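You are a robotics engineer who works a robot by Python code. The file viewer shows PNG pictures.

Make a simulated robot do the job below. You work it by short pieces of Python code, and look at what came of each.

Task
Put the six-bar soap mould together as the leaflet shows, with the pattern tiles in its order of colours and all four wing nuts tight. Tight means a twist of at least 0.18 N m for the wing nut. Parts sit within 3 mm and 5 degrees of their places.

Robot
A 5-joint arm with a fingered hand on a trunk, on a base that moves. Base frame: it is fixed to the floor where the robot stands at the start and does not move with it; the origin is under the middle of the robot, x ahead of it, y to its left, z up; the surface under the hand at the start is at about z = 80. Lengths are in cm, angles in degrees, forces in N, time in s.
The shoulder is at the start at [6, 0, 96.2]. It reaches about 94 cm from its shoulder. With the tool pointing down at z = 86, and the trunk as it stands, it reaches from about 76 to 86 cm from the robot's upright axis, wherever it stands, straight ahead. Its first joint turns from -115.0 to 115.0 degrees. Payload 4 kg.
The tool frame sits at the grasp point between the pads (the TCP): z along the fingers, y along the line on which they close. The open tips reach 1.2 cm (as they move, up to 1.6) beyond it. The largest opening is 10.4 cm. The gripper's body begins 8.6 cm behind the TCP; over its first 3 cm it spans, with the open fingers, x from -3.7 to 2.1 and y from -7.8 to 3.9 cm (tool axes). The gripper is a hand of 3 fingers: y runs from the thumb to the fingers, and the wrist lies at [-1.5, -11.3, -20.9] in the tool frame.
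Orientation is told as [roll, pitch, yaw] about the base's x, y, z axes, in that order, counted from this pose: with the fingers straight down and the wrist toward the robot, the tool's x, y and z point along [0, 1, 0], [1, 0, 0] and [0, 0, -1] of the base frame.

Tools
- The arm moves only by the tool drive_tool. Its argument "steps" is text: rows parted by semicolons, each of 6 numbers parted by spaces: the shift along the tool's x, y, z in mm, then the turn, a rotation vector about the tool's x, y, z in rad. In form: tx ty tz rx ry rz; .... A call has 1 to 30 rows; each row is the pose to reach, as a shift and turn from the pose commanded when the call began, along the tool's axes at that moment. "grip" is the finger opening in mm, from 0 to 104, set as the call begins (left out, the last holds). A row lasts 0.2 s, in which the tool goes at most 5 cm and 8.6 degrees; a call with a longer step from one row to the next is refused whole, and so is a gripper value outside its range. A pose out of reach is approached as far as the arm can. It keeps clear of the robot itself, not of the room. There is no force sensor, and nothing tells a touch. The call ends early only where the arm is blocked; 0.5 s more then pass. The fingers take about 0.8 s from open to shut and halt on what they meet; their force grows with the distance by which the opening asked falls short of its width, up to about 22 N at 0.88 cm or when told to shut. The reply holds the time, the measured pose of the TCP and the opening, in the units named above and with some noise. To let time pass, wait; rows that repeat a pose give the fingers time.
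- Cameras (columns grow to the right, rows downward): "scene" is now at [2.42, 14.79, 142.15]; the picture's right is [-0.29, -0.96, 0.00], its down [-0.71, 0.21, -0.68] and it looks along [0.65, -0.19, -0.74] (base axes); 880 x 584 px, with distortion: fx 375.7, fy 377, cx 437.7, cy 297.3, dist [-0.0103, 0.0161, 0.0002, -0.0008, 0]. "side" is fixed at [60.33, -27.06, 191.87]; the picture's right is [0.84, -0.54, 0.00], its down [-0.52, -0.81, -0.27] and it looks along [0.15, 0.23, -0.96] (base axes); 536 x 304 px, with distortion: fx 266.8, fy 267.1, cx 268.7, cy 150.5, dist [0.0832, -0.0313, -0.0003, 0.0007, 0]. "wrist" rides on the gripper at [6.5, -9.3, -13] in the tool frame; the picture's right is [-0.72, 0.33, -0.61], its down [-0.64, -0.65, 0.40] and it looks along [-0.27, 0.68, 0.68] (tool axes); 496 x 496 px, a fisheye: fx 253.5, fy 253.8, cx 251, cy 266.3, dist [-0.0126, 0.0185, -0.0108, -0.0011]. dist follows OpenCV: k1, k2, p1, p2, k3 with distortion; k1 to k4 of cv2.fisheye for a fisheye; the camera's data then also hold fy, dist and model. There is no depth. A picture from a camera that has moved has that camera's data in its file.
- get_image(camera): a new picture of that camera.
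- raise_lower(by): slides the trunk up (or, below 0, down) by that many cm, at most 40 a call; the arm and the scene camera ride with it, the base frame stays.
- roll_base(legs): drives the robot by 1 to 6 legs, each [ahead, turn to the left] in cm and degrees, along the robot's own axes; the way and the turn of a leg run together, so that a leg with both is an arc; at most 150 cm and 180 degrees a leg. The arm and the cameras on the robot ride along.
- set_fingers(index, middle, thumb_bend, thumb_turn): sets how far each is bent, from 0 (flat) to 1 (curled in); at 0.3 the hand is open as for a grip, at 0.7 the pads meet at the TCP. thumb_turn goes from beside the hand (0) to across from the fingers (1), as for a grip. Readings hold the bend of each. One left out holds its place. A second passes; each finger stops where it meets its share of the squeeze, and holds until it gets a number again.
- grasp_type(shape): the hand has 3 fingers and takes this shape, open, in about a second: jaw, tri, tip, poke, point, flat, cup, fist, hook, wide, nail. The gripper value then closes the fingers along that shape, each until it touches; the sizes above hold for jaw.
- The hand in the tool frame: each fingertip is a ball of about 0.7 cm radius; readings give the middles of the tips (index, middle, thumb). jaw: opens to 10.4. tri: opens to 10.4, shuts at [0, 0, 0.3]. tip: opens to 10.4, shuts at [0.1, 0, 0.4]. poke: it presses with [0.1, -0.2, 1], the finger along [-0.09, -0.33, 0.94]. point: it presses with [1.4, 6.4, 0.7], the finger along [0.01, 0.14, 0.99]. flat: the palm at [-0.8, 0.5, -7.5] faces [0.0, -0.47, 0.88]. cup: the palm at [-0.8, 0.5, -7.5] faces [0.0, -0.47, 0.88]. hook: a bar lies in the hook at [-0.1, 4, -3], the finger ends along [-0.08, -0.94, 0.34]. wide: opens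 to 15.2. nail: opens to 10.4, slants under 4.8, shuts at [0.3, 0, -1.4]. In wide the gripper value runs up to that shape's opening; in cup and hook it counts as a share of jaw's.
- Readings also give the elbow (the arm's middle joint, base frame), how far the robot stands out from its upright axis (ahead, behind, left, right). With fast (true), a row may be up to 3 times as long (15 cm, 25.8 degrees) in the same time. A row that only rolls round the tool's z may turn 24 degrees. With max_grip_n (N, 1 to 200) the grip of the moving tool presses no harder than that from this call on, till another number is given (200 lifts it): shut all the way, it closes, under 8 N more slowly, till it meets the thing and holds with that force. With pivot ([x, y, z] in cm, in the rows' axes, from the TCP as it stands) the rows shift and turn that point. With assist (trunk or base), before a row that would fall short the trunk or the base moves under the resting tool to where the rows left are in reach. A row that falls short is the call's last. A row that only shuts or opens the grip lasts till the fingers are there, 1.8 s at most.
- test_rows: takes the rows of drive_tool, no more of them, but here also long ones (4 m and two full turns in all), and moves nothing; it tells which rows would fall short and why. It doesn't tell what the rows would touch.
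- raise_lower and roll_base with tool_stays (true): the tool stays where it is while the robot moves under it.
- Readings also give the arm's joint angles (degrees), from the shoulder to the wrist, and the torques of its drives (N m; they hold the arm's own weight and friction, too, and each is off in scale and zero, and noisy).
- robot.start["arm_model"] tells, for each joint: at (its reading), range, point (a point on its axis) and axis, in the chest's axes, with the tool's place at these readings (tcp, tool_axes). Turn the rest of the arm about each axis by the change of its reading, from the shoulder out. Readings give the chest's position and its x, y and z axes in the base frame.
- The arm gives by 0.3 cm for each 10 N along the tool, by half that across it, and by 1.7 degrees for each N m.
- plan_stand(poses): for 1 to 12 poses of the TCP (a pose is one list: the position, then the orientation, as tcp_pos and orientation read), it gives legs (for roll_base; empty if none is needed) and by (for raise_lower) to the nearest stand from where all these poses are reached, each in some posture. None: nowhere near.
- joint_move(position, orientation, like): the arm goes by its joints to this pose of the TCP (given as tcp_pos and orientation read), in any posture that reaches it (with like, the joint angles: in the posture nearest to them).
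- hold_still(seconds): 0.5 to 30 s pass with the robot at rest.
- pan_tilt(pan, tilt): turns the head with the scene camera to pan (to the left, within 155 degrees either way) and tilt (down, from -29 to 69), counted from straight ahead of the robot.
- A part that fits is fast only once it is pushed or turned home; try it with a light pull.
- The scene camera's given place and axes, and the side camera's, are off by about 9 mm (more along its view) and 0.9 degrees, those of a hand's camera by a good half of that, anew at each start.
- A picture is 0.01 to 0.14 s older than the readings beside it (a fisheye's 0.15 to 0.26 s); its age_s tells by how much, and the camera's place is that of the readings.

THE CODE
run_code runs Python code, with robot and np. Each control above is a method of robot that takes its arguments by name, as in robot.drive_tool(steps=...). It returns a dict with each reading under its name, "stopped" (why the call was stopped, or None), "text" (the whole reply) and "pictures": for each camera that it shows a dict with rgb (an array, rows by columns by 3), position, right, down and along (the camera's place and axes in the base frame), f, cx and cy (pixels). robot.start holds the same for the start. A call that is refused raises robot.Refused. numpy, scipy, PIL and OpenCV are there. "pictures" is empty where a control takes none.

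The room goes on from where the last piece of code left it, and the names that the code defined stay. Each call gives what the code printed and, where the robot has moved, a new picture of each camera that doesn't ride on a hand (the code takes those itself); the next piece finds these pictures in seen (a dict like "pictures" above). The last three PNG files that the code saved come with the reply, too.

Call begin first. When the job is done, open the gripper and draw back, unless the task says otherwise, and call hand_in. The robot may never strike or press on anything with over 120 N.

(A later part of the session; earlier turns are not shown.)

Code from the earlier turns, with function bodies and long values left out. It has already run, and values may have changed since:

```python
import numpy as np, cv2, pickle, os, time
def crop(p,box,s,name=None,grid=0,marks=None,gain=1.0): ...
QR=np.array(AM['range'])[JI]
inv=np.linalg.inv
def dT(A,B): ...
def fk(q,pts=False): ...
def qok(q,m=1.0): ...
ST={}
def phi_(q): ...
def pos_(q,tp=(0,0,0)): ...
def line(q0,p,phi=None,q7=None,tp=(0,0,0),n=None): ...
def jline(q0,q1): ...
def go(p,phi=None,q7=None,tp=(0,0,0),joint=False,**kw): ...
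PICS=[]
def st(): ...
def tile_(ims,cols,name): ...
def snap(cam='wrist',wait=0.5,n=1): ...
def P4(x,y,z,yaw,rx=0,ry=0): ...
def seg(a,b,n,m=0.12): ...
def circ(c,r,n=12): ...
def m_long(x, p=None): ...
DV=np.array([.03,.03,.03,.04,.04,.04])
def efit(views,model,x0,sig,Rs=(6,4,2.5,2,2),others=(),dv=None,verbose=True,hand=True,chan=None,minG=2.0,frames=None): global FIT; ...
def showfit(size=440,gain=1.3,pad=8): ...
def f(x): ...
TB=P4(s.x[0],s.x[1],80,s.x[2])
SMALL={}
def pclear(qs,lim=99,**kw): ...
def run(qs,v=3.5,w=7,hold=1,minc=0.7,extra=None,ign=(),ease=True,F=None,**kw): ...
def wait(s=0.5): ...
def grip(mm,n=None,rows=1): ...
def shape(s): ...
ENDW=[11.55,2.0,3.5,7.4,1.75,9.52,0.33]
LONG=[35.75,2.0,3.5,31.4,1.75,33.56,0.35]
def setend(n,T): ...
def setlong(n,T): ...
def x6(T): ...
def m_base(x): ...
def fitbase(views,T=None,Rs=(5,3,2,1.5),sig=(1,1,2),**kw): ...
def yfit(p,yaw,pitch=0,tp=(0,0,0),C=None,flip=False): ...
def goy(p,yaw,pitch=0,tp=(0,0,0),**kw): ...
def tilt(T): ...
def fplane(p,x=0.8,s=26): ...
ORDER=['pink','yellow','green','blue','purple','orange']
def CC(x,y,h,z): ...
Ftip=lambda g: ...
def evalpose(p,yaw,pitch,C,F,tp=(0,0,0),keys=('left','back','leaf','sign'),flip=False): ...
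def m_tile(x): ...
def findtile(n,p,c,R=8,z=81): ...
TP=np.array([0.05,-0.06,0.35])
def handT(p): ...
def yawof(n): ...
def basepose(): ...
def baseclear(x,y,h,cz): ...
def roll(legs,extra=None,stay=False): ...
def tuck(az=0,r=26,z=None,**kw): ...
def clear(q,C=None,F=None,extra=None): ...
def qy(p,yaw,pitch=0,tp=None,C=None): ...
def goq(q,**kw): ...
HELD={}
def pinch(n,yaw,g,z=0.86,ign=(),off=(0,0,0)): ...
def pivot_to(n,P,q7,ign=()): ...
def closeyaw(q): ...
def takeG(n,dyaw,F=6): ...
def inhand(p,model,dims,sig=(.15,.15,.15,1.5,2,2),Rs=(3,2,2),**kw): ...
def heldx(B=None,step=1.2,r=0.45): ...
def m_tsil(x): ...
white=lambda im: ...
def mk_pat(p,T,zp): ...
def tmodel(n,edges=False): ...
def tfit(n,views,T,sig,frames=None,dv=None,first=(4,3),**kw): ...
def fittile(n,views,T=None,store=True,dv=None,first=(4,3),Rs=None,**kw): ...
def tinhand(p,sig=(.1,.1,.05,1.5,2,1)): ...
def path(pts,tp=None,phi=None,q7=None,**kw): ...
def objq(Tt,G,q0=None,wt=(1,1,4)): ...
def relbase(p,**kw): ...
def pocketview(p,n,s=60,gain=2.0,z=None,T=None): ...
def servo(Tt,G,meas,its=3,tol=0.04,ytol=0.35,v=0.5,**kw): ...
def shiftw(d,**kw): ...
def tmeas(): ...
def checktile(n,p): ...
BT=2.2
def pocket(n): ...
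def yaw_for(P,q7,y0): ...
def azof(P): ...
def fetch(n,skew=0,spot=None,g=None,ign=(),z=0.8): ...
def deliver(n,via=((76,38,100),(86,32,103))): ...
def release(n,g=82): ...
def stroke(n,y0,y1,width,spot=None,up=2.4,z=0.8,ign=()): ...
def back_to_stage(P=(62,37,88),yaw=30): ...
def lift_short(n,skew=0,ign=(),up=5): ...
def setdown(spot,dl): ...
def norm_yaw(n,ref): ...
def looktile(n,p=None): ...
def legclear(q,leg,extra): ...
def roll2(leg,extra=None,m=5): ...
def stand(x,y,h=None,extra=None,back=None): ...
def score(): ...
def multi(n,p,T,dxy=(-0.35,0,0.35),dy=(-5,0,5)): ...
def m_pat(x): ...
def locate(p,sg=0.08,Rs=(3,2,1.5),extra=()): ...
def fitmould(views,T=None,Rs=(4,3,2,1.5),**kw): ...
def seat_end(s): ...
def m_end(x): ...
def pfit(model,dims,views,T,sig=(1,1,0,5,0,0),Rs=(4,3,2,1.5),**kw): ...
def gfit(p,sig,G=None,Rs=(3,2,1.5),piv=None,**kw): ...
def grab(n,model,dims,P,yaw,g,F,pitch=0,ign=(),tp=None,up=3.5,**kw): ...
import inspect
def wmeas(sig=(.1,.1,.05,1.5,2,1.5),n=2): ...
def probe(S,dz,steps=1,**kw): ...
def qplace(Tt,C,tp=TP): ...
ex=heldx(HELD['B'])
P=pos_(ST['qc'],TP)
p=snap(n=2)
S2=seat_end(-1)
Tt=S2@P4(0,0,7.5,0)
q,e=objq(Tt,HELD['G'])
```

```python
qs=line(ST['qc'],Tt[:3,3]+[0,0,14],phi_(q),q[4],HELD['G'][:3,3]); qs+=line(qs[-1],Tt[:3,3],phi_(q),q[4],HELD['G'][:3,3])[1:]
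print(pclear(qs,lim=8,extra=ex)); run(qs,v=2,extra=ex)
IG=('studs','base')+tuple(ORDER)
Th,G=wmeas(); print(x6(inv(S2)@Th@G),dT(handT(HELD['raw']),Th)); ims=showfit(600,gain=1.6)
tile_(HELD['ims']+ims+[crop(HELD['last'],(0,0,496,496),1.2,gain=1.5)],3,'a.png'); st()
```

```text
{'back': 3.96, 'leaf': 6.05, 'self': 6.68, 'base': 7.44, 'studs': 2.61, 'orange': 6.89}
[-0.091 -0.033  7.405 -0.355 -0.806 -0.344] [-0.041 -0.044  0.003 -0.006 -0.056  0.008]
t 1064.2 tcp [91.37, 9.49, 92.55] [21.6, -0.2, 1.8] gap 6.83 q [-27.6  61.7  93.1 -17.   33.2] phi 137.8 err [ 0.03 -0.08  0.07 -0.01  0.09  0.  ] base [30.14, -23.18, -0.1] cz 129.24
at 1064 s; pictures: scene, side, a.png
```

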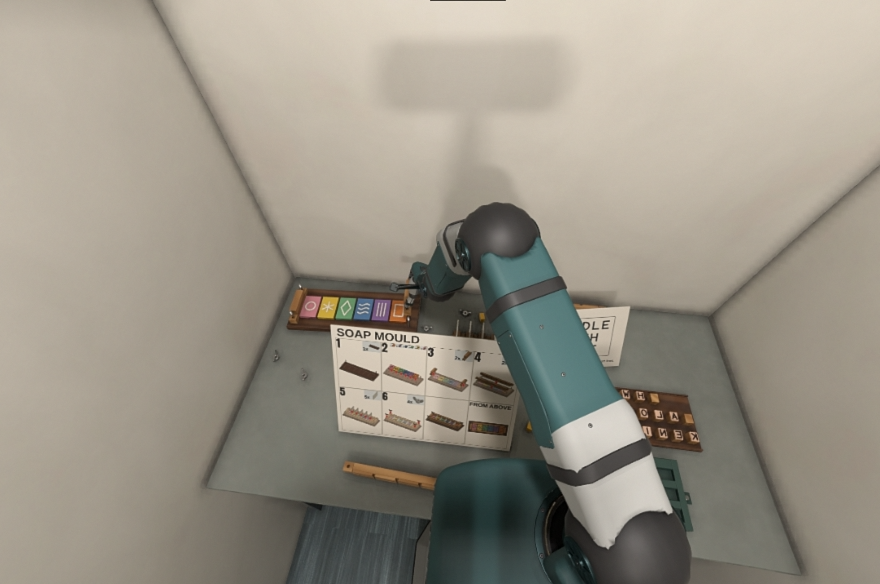

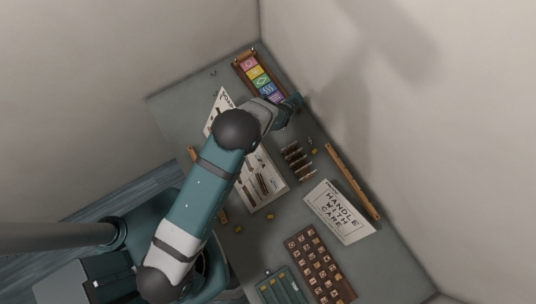

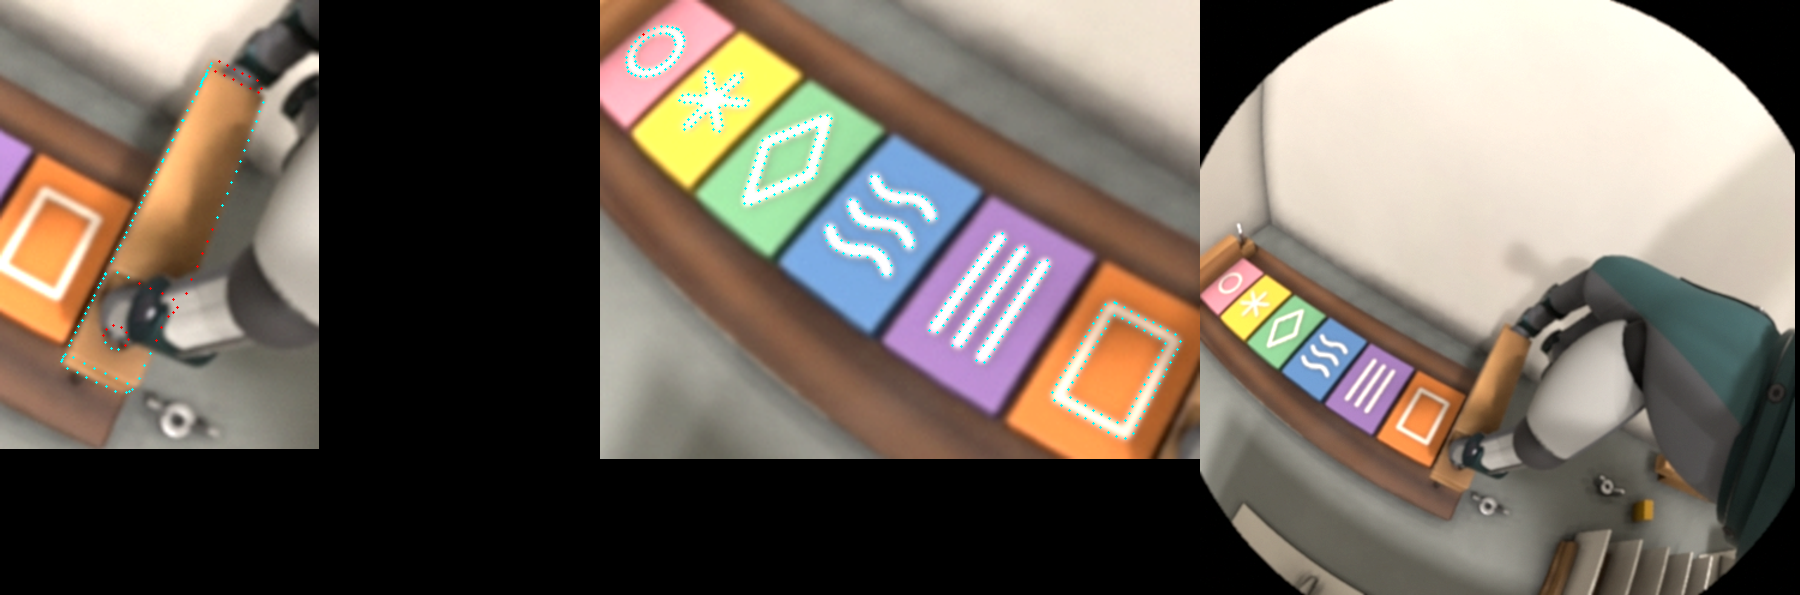

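```python
def servo(Tt,G,meas,its=3,tol=0.04,ytol=0.35,v=0.5,gain=0.7,**kw):
    for i in range(its):
        Th,G=meas(); e=x6(inv(Tt)@Th@G); print('  err',e.round(2))
        if np.abs(e[:2]).max()<tol and abs(e[2])<0.12 and abs(e[3])<ytol: return e
        if i==its-1: return e
        B=inv(ST['C0']@fk(ST['qc']))@Th
        q,_=objq(Tt,B@G); g=1 if np.abs(e[:3]).max()>0.25 else gain
        run(jline(ST['qc'],ST['qc']+(q-ST['qc'])*g),v=v,w=2,**kw)
e=servo(S2@P4(0,0,5.15,0),None,wmeas,its=6,tol=0.035,ytol=0.3,ign=IG)
probe(S2,0.25,3)
tile_(HELD['ims']+[crop(HELD['last'],(130,240,330,440),3,gain=1.5)],2,'a.png'); st()
```

```text
err [-0.09 -0.03  2.26 -0.35 -0.8  -0.37]
  err [ 0.04 -0.01  0.12 -0.39 -0.8  -0.65]
  err [ 0.05 -0.02 -0.   -0.25 -1.07 -0.66]
  err [ 0.04 -0.02 -0.05  0.02 -1.27 -0.36]
  err [ 0.04  0.    0.02  0.06 -1.25 -0.17]
  err [ 0.04 -0.07  0.04  0.29 -1.34 -1.04]
e [ 0.04 -0.05  5.13  0.31 -1.42 -1.32] inhand [-0.03 -0.01  0.19 -0.08 -0.93 -0.69] lag [0.09 0.08 0.05] tq [  0.44 -23.32  -5.41  -0.69   0.22]
e [-0.06 -0.02  4.92  0.29 -1.32 -1.45] inhand [-0.04 -0.01  0.26 -0.12 -0.86 -0.81] lag [-0.08 -0.06  0.06] tq [  0.65 -23.76  -5.81  -0.6    0.14]
e [-0.04 -0.01  4.72  0.53 -1.38 -1.53] inhand [-0.03 -0.    0.25  0.12 -0.91 -0.89] lag [-0.05 -0.07  0.11] tq [  0.07 -23.81  -5.36  -0.57   0.16]
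t 1075.1 tcp [91.35, 9.44, 89.65] [20.9, -0.6, 2.5] gap 6.88 q [-27.6  66.1  90.3 -18.7  32.2] phi 137.7 err [-0.03 -0.06 -0.13 -0.02 -0.34 -0.2 ] base [30.14, -23.18, -0.1] cz 129.24
at 1075 s; pictures: scene, side, a.png
```

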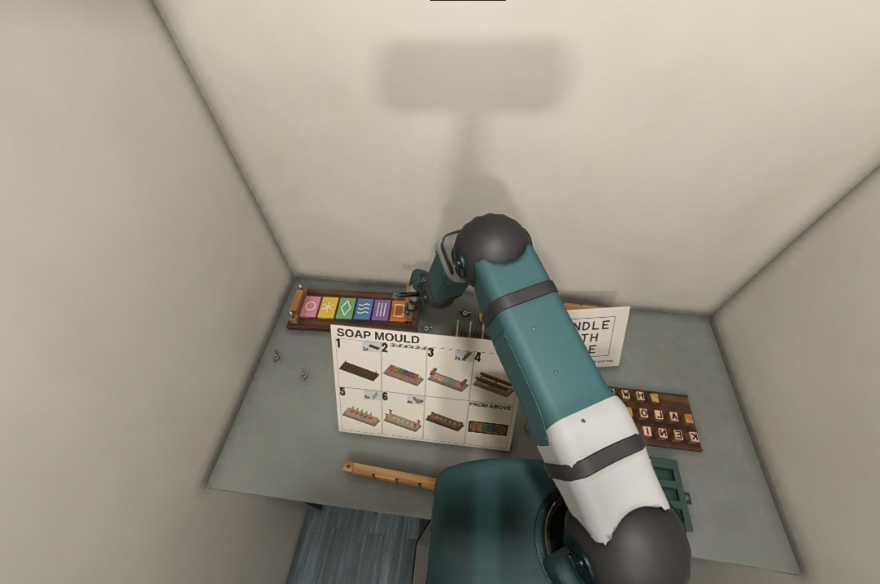

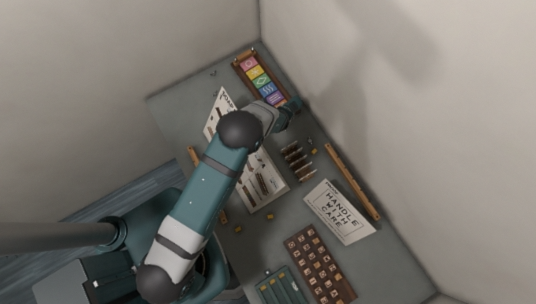

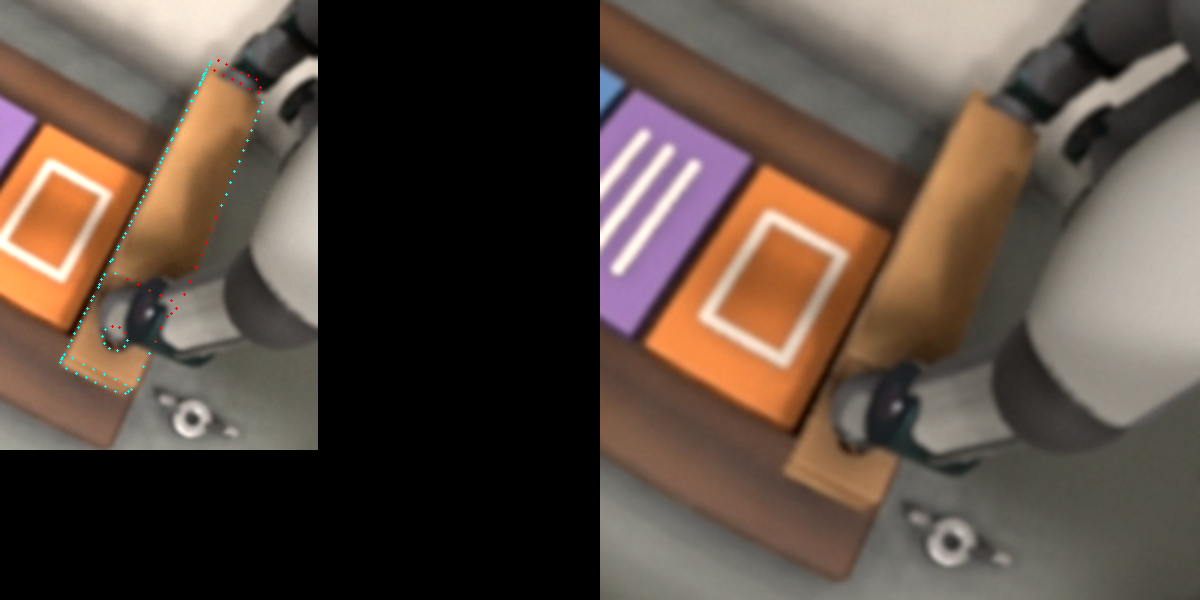

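```python
pa=HELD['raw']; probe(S2,0.25,2)
tile_([crop(pa,(170,255,290,420),5,gain=1.5),crop(HELD['raw'],(170,255,290,420),5,gain=1.5)],2,'a.png'); st(); print(ST['F'].ravel())
```

```text
e [-0.03  0.    4.29  0.49 -1.39 -1.38] inhand [-0.03 -0.02  0.2   0.08 -0.97 -0.7 ] lag [-0.03 -0.01  0.01] tq [  0.   -23.87  -5.63  -0.64   0.15]
e [ 0.    0.01  4.08  0.5  -1.36 -1.46] inhand [-0.02 -0.02  0.17  0.09 -0.93 -0.81] lag [-0.    0.03  0.11] tq [  0.31 -23.2   -5.    -0.72   0.22]
t 1077.5 tcp [91.4, 9.54, 89.15] [21.1, -0.7, 2.4] gap 6.88 q [-27.6  67.   89.6 -18.9  32.3] phi 137.7 err [ 0.06 -0.   -0.09 -0.15 -0.14 -0.14] base [30.14, -23.18, -0.1] cz 129.24
[ 0.05  4.12  0.36 -0.82 -0.23 -5.97  0.02 -4.11  0.27]
at 1078 s; pictures: scene, side, a.png
```

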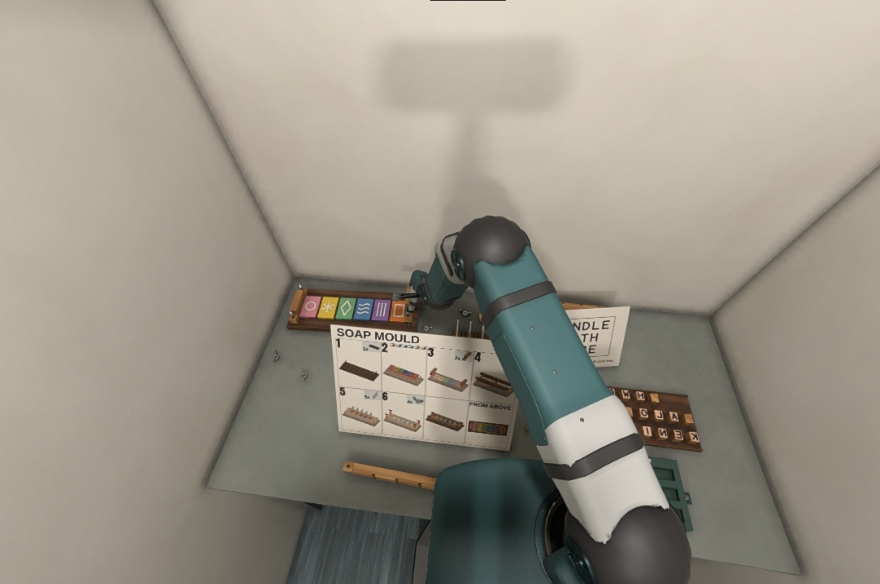

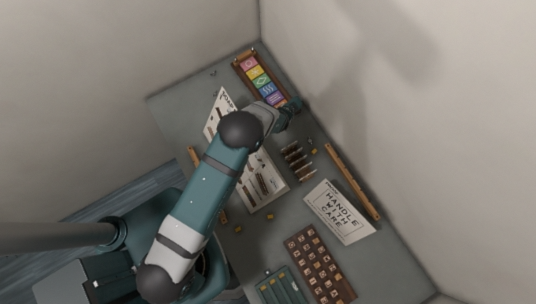

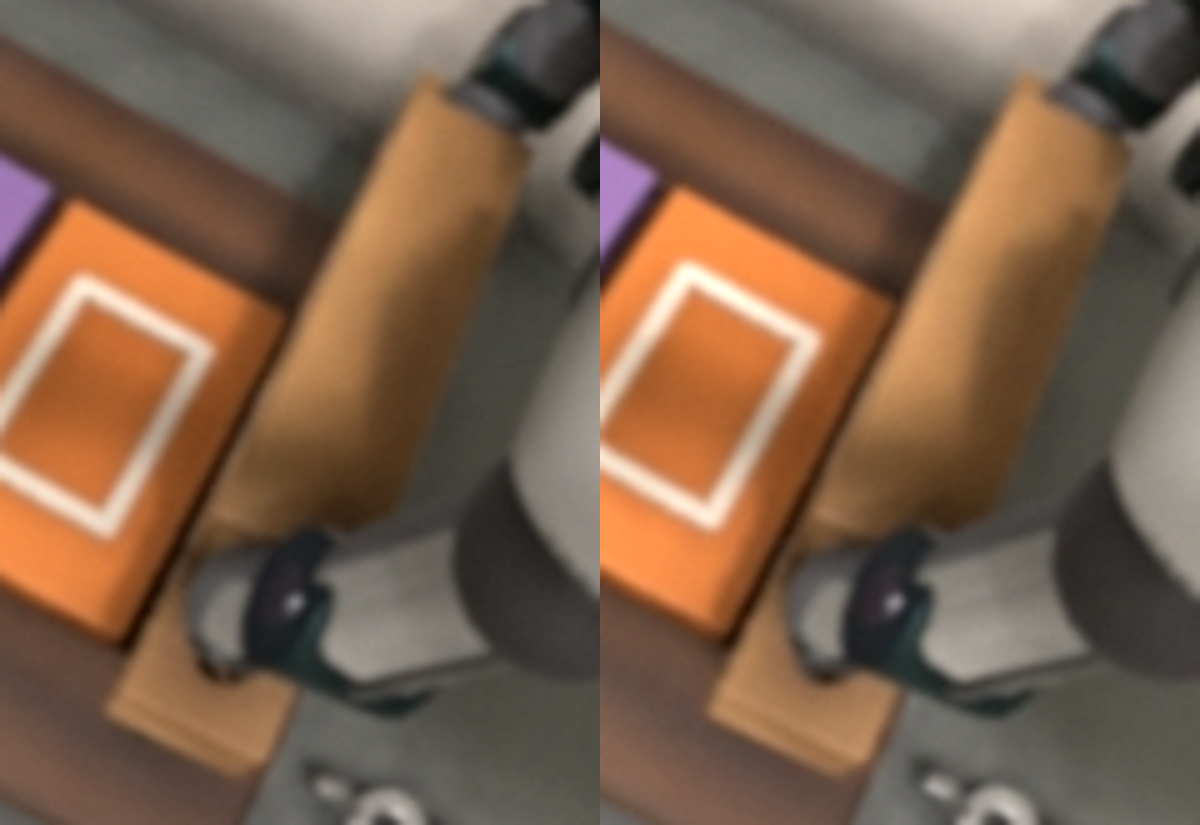

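```python
probe(S2,0.45,2); ims=[crop(HELD['raw'],(170,255,290,420),3,gain=1.5)]
grip(84,rows=4); HELD.clear(); wait(0.5)
shiftw([0,0,3],v=0.8,ign=IG); setend('endA',S2); V=[locate(snap(n=2))]
for P in ([89,15,95],[89,3,95]):
    go(P,tp=TP,v=2); V.append(locate(snap(n=2)))
T=pfit(m_end,ENDW,V,S2,sig=(.2,.2,.5,2,2,2),dv=DV); print(x6(inv(S2)@T))
tile_(ims+showfit(450,pad=25,gain=1.5),4,'a.png')
print(x6(fitmould([PICS[v['id']] for v in V])))
```

```text
e [-0.08 -0.02  3.91  0.31 -1.32 -1.93] inhand [-0.04  0.01  0.33 -0.11 -0.87 -1.29] lag [-0.03 -0.08  0.26] tq [  0.56 -23.6   -5.56  -0.68   0.19]
e [-0.03  0.03  3.09  0.71 -1.61 -1.17] inhand [ 0.01 -0.08  0.02  0.27 -1.2  -0.73] lag [-0.1   0.09  0.07] tq [ -0.73 -22.36  -4.88  -0.46   0.14]
fit [91.292  9.549 82.17   1.957 -0.256 -0.51  11.56   2.     3.52   7.38   1.76   9.5    0.33 ] sd [0.03 0.02 0.04 0.07 0.16 0.24] n [114, 44, 128] med 0.22
[-0.046 -0.013 -0.03   0.214 -0.256 -0.51 ]
fit [90.821 26.304 80.     1.764  0.     0.   ] sd [0.02 0.02 0.03] n [426, 373, 412] med 0.14
[90.821 26.304 80.     1.764  0.     0.   ]
at 1091 s; pictures: scene, side, a.png
```

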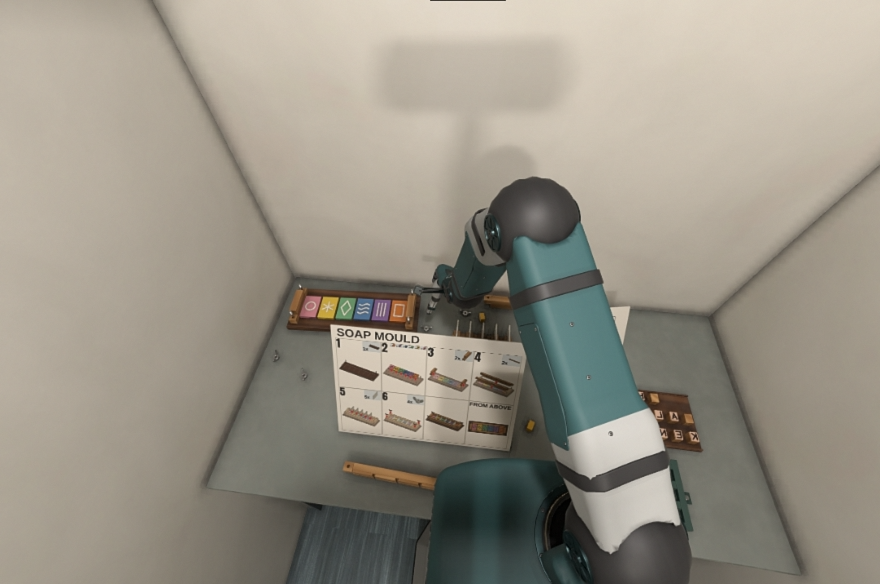

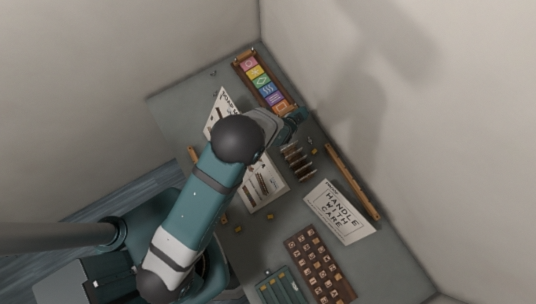

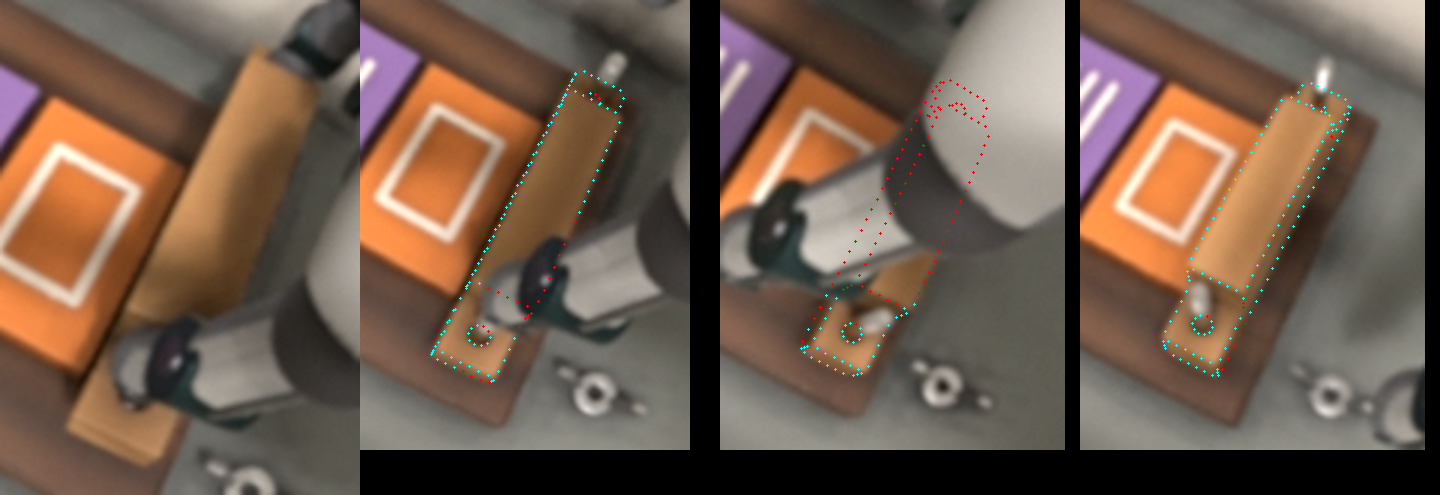

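```python
VB=[]
for P,q7 in (([91,-12,97],10),([92,-22,102],0),([93,-34,103],-10),([93,-46,103],-15)):
    P0=pos_(ST['qc'],TP)
    if P[2]>P0[2]: go([P0[0],P0[1],P[2]],tp=TP,v=2)
    go(P,143,q7,tp=TP,v=2.5); VB.append(snap(n=2))
tile_([crop(p,(0,0,496,496),1.5,gain=1.4) for p in VB],2,'a.png')
T=pfit(m_long,LONG,VB,SMALL['longB'][0],dv=DV); tile_(showfit(700,gain=1.5),2,'b.png')
```

```text
fit [ 97.238 -29.573  80.    177.926   0.      0.     35.75    2.      3.5    31.4     1.75   33.56    0.35 ] sd [0.02 0.02 0.04] n [86, 106, 129, 107] med 0.29
at 1103 s; pictures: scene, side, a.png, b.png
```

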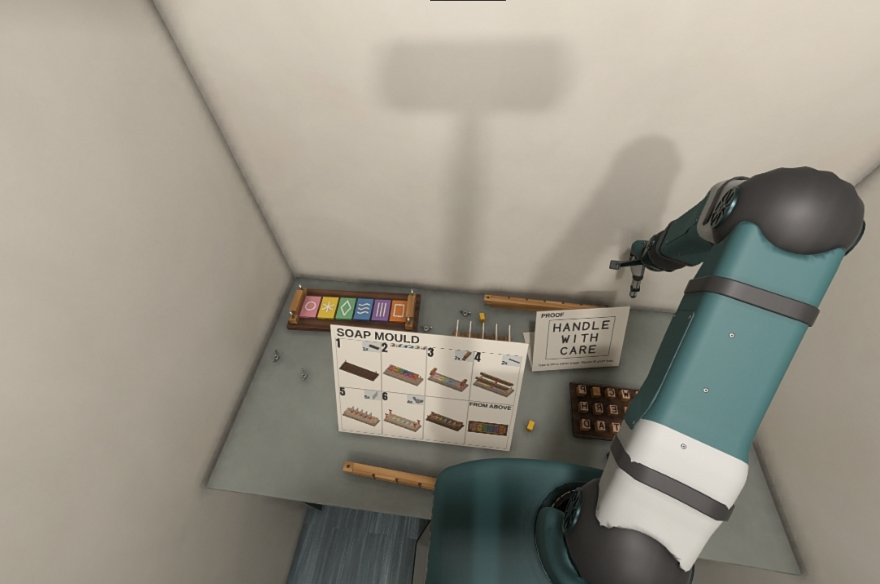

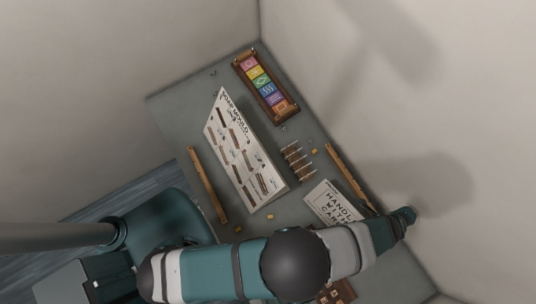

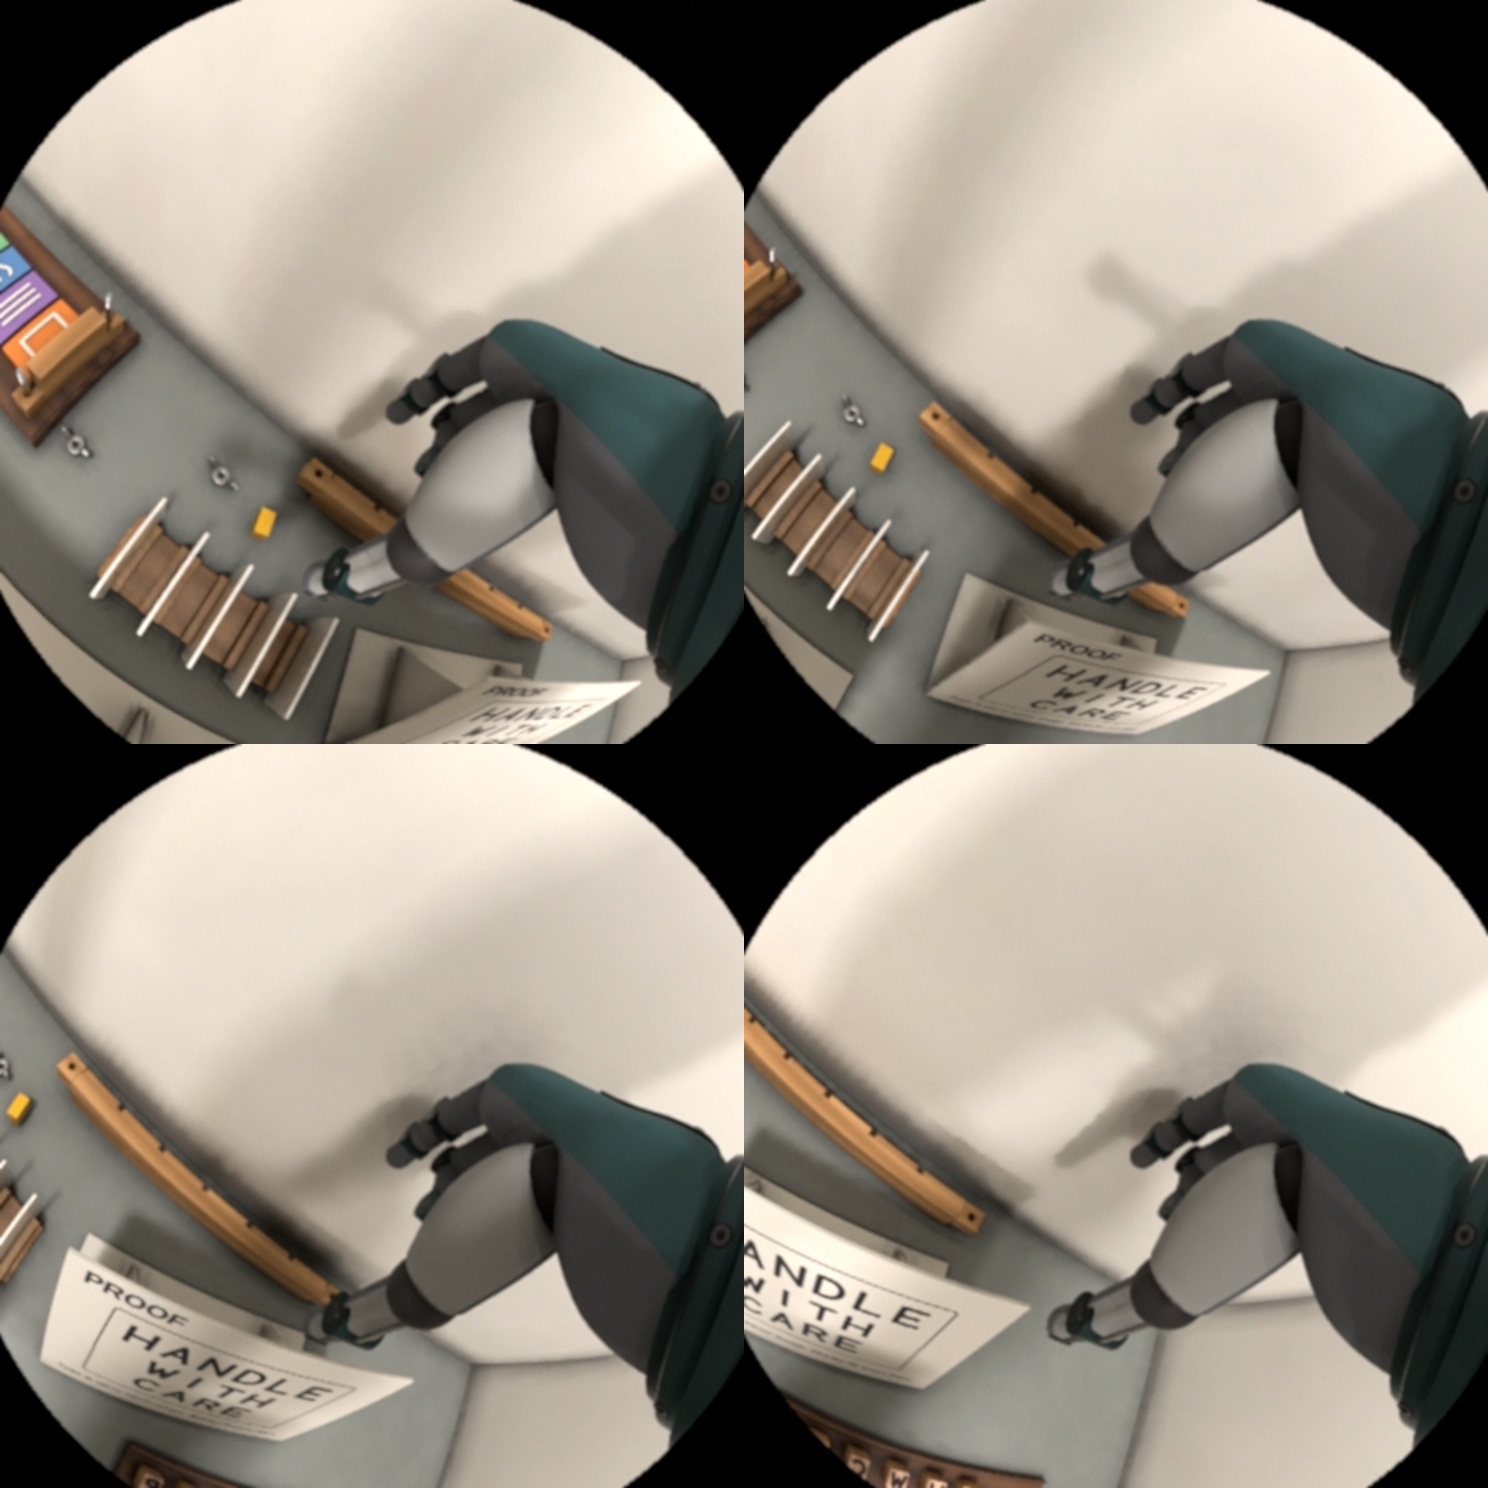

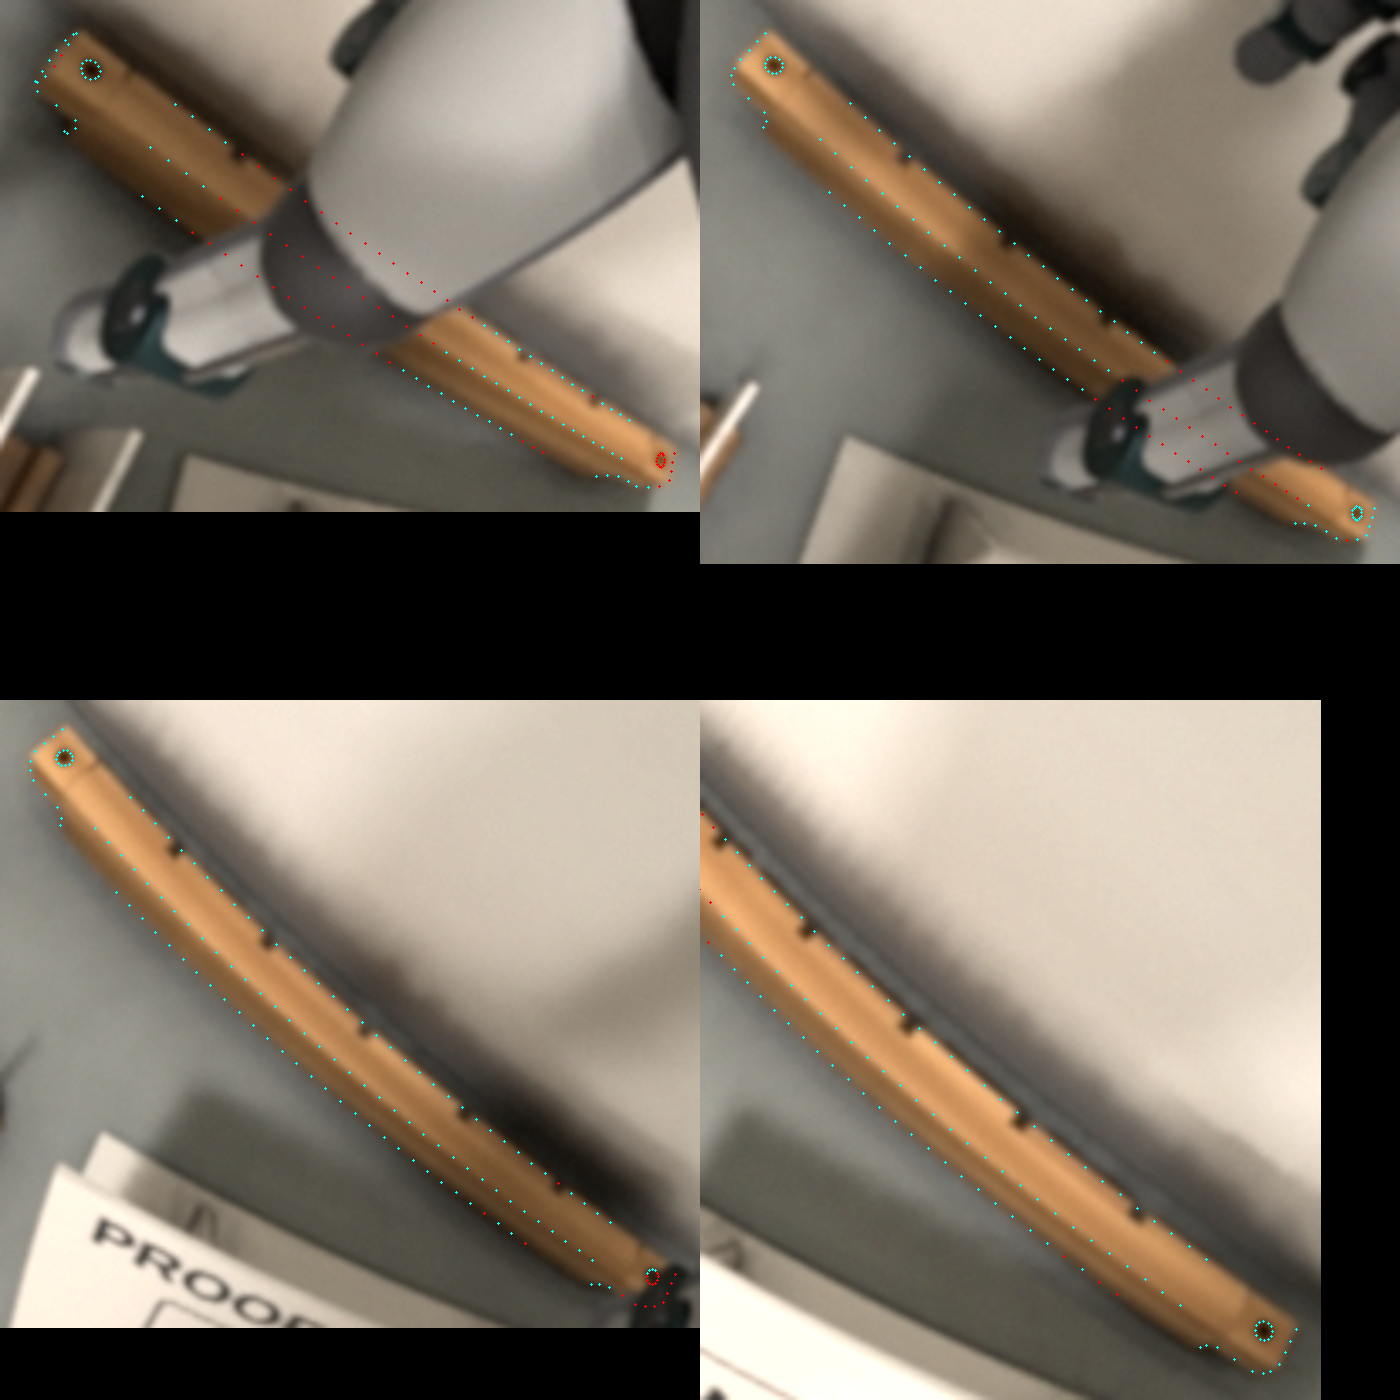

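```python
setlong('longB',T)
def seat_long(s): return TB@P4(s*4.75,0,BT,0 if s>0 else 180)
def Fjaw(mm):
    h=mm/20; z=0.4+0.35*np.sin(np.pi*h/5.2)
    return np.array([[0.6,0.7+h,z],[-1.1,0.7+h,z],[0,-0.8-h,0.3+0.2*np.sin(np.pi*h/5.2)]])
TJ=np.array([-0.1,-0.05,0.5])
for s in (1,-1):
  for sx,sy in ((28,12),(24,13),(30,8),(33,8),(20,14),(30,0)):
    for cz in (129,140):
      for pt in ((0,-4) if s>0 else (0,5,10,15)):
        C=CC(sx,sy,0,cz); P=seat_long(s)[:3,3]+[0,0,2.6]
        try:
            q=qy(P,x6(TB)[3],pt,TJ,C); c=pclear([q],lim=4,C=C,F=Fjaw(30)); print(s,(sx,sy,cz),pt,q.round(0),{k:v for k,v in c.items() if k in('leaf','back','self','left')},round(baseclear(sx,sy,0,cz),1))
        except Exception as e_: print(s,(sx,sy,cz),pt,'x')
print(ST['r']['trunk travel left (down, up)'])
```

```text
1 (28, 12, 129) 0 [-11.  71.  85. -13.  12.] {'back': 0.96} 2.1
1 (28, 12, 129) -4 [-11.  71.  87. -20.  12.] {'back': 1.17} 2.1
1 (28, 12, 140) 0 [-11.  89.  68. -14.  12.] {'back': 0.96} 2.1
1 (28, 12, 140) -4 [-11.  89.  71. -21.  12.] {'back': 1.17} 2.1
1 (24, 13, 129) 0 [-10.  75.  74.  -6.  10.] {'back': 0.97} 3.2
1 (24, 13, 129) -4 [-10.  74.  77. -13.  10.] {'back': 1.17} 3.2
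1 (24, 13, 140) 0 [-10.  93.  56.  -6.  10.] {'back': 0.97} 3.2
1 (24, 13, 140) -4 [-10.  93.  59. -13.  10.] {'back': 1.17} 3.2
1 (30, 8, 129) 0 [-15.  70.  87. -16.  17.] {'back': 0.96} 5.0
1 (30, 8, 129) -4 [-15.  70.  90. -23.  17.] {'back': 1.15} 5.0
1 (30, 8, 140) 0 [-15.  88.  71. -17.  17.] {'back': 0.96} 5.0
1 (30, 8, 140) -4 [-15.  88.  73. -24.  17.] {'back': 1.15} 5.0
1 (33, 8, 129) 0 [-16.  68.  94. -21.  18.] {'back': 0.96} 4.1
1 (33, 8, 129) -4 [-16.  69.  96. -27.  17.] {'back': 1.15} 4.1
1 (33, 8, 140) 0 [-16.  86.  79. -23.  18.] {'back': 0.96} 4.1
1 (33, 8, 140) -4 [-16.  86.  81. -29.  17.] {'back': 1.15} 4.1
1 (20, 14, 129) 0 [-9. 80. 62.  1.  9.] {'back': 0.97} 3.8
1 (20, 14, 129) -4 [-9. 79. 66. -6.  9.] {'back': 1.18, 'leaf': 3.32} 3.8
1 (20, 14, 140) 0 [ -9. 101.  37.   4.   9.] {'back': 0.97, 'leaf': 3.99} 3.8
1 (20, 14, 140) -4 [-9. 99. 43. -4.  9.] {'back': 1.18, 'leaf': 2.95} 3.8
1 (30, 0, 129) 0 [-21.  73.  82. -14.  25.] {'back': 0.95} 12.6
1 (30, 0, 129) -4 [-21.  73.  84. -21.  25.] {'back': 1.13} 12.6
1 (30, 0, 140) 0 [-21.  91.  64. -15.  25.] {'back': 0.95} 12.6
1 (30, 0, 140) -4 [-21.  91.  67. -22.  25.] {'back': 1.13} 12.6
-1 (28, 12, 129) 0 [-13.  65. 106. -28.  14.] {'leaf': -1.27} 2.1
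-1 (28, 12, 129) 5 [-13.  64. 103. -20.  14.] {'leaf': 0.7} 2.1
-1 (28, 12, 129) 10 [-13.  64.  99. -11.  14.] {'leaf': 2.68} 2.1
-1 (28, 12, 129) 15 [-13.  65.  95.  -2.  13.] {} 2.1
-1 (28, 12, 140) 0 [-13.  83.  91. -31.  14.] {'leaf': -1.18} 2.1
-1 (28, 12, 140) 5 [-13.  82.  88. -23.  14.] {'leaf': 0.8} 2.1
-1 (28, 12, 140) 10 [-13.  82.  85. -14.  14.] {'leaf': 2.8} 2.1
-1 (28, 12, 140) 15 [-13.  82.  81.  -6.  13.] {} 2.1
-1 (24, 13, 129) 0 [-11.  67.  98. -22.  12.] {'leaf': -1.47} 3.2
-1 (24, 13, 129) 5 [-11.  66.  95. -14.  12.] {'leaf': 0.51} 3.2
-1 (24, 13, 129) 10 [-11.  67.  91.  -5.  12.] {'leaf': 2.48} 3.2
-1 (24, 13, 129) 15 [-11.  68.  86.   4.  11.] {} 3.2
-1 (24, 13, 140) 0 [-11.  84.  83. -25.  12.] {'leaf': -1.37} 3.2
-1 (24, 13, 140) 5 [-11.  84.  80. -16.  12.] {'leaf': 0.61} 3.2
-1 (24, 13, 140) 10 [-11.  84.  76.  -8.  12.] {'leaf': 2.58} 3.2
-1 (24, 13, 140) 15 [-11.  85.  72.   1.  11.] {} 3.2
-1 (30, 8, 129) 0 [-17.  65. 108. -31.  19.] {'leaf': -1.27} 5.0
-1 (30, 8, 129) 5 [-17.  64. 105. -22.  19.] {'leaf': 0.7} 5.0
-1 (30, 8, 129) 10 [-17.  64. 102. -13.  19.] {'leaf': 2.69} 5.0
-1 (30, 8, 129) 15 [-17.  64.  98.  -5.  19.] {} 5.0
-1 (30, 8, 140) 0 [-17.  83.  92. -34.  19.] {'leaf': -1.17} 5.0
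-1 (30, 8, 140) 5 [-17.  82.  90. -26.  19.] {'leaf': 0.8} 5.0
-1 (30, 8, 140) 10 [-17.  81.  87. -17.  19.] {'leaf': 2.81} 5.0
-1 (30, 8, 140) 15 [-17.  81.  84.  -8.  19.] {} 5.0
-1 (33, 8, 129) 0 [-18.  64. 113. -36.  21.] {'leaf': -1.17} 4.1
-1 (33, 8, 129) 5 [-18.  63. 111. -27.  21.] {'leaf': 0.79} 4.1
-1 (33, 8, 129) 10 [-18.  62. 108. -18.  20.] {'leaf': 2.82} 4.1
-1 (33, 8, 129) 15 [-18.  62. 104.  -9.  20.] {} 4.1
-1 (33, 8, 140) 0 [-18.  82.  98. -39.  21.] {'leaf': -1.17} 4.1
-1 (33, 8, 140) 5 [-18.  81.  96. -31.  21.] {'leaf': 0.79} 4.1
-1 (33, 8, 140) 10 [-18.  80.  93. -22.  20.] {'leaf': 2.82} 4.1
-1 (33, 8, 140) 15 [-18.  80.  90. -13.  20.] {} 4.1
-1 (20, 14, 129) 0 [-10.  69.  89. -16.  10.] {'leaf': -1.67} 3.8
-1 (20, 14, 129) 5 [-10.  69.  86.  -7.  10.] {'leaf': 0.31} 3.8
-1 (20, 14, 129) 10 [-10.  70.  81.   1.  10.] {'leaf': 2.26} 3.8
-1 (20, 14, 129) 15 [-10.  72.  76.  10.   9.] {'leaf': 3.96} 3.8
-1 (20, 14, 140) 0 [-10.  87.  73. -18.  10.] {'leaf': -1.6} 3.8
-1 (20, 14, 140) 5 [-10.  87.  70.  -9.  10.] {'leaf': 0.38} 3.8
-1 (20, 14, 140) 10 [-10.  88.  65.  -0.  10.] {'leaf': 2.32} 3.8
-1 (20, 14, 140) 15 [-10.  89.  60.   9.   9.] {} 3.8
-1 (30, 0, 129) 0 [-24.  67. 102. -30.  29.] {'leaf': -1.41} 12.6
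-1 (30, 0, 129) 5 [-24.  66. 100. -21.  29.] {'leaf': 0.45} 12.6
-1 (30, 0, 129) 10 [-24.  66.  96. -12.  28.] {'leaf': 2.43} 12.6
-1 (30, 0, 129) 15 [-24.  66.  92.  -3.  28.] {} 12.6
-1 (30, 0, 140) 0 [-24.  85.  87. -33.  29.] {'leaf': -1.33} 12.6
-1 (30, 0, 140) 5 [-24.  84.  85. -24.  29.] {'leaf': 0.55} 12.6
-1 (30, 0, 140) 10 [-24.  83.  82. -15.  28.] {'leaf': 2.53} 12.6
-1 (30, 0, 140) 15 [-24.  84.  78.  -5.  28.] {} 12.6
[-80.5, 18.5]
at 1103 s; pictures: none, as the robot has not moved
```

```python
def m_long(x):
    L,W,H,Lb,Ht,S,r=x[6:13]; sw,sd=0.42,0.5
    B=[((-W/2,-L/2,Ht),(W/2,L/2,H)),((-W/2,-Lb/2,0),(W/2,Lb/2,H))]
    E=[seg([W/2,-L/2,H],[W/2,L/2,H],60,.01),seg([W/2,-Lb/2,0],[W/2,Lb/2,0],50,.01)]
    ys=[-L/2]+[5.3*i for i in range(-2,3)]+[L/2]
    for a,b in zip(ys,ys[1:]):
        E+=[seg([-W/2,a,H],[-W/2,b,H],8,.13),seg([-W/2,max(a,-Lb/2),0],[-W/2,min(b,Lb/2),0],7,.13)]
    for s in (-1,1):
        E+=[seg([-W/2,s*L/2,Ht],[W/2,s*L/2,Ht],5),seg([-W/2,s*L/2,H],[W/2,s*L/2,H],6),circ([0,s*S/2,H],r,14)]
        for t in (-1,1): E+=[seg([t*W/2,s*L/2,Ht],[t*W/2,s*Lb/2,Ht],4,.2),seg([t*W/2,s*L/2,Ht],[t*W/2,s*L/2,H],4,.2),seg([t*W/2,s*Lb/2,0],[t*W/2,s*Lb/2,Ht],4,.2)]
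    return P4(*x[:6]),B,np.vstack(E)
x=efit(VB,m_long,np.r_[x6(SMALL['longB'][0]),LONG],[1,1,0,2,0,0,.3,.1,.1,.3,.1,.2,.1],dv=DV,Rs=(3,2,1.5))
P0=pos_(ST['qc'],TP); go([P0[0]-4,P0[1]+8,114],tp=TP,v=2.5); tuck(az=0,r=43,z=120)
grip(104); shape('jaw'); print(ST['F'])
stand(10,-23.2,0,back=True); stand(-2,-5.2,0,back=True)
c=SMALL['longA'][0][:3,3]; a=yawof('longA')
q=qy(c+[0,0,13],a,-3,TJ); print(q,pclear(jline(ST['qc'],q),lim=8)); goq(q)
grip(44); p=snap(n=2); T=pfit(m_long,LONG,[p],SMALL['longA'][0]); setlong('longA',T)
tile_(showfit(900,pad=25,gain=1.5)+[crop(p,(0,0,496,496),1.4,gain=1.5)],2,'a.png'); st(); print(ST['F'])
```

```text
fit [ 97.254 -29.572  80.    177.948   0.      0.     35.712   2.076   3.471  31.273   1.684  33.548   0.294] sd [0.02 0.02 0.03 0.04 0.01 0.03 0.06 0.05 0.04 0.01] n [137, 165, 187, 148] med 0.14
[[ 0.59  5.75  0.34]
 [-1.11  5.96  0.45]
 [-0.02 -6.04  0.12]]
base [  9.9 -23.2   0. ]
base [-2.  -5.4 -0.9]
[ -6.966  48.487 133.957 -43.274  13.457] {'self': 7.78}
fit [46.569  1.226 80.    -4.635  0.     0.    35.75   2.     3.5   31.4    1.75  33.56   0.35 ] sd [0.   0.01 0.02] n [201] med 0.18
t 1130.8 tcp [46.64, 1.18, 93.42] [8.6, -2.7, -4.6] gap 4.42 q [ -6.9  48.4 133.9 -43.   13.3] phi 139.3 err [-0.15  0.01  0.07  0.3  -0.16 -0.  ] base [-2.07, -5.53, -1.1] cz 129.23
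[[ 0.65  2.97  0.38]
 [-1.08  2.87  0.34]
 [ 0.02 -2.98  0.33]]
at 1131 s; pictures: scene, side, a.png
```

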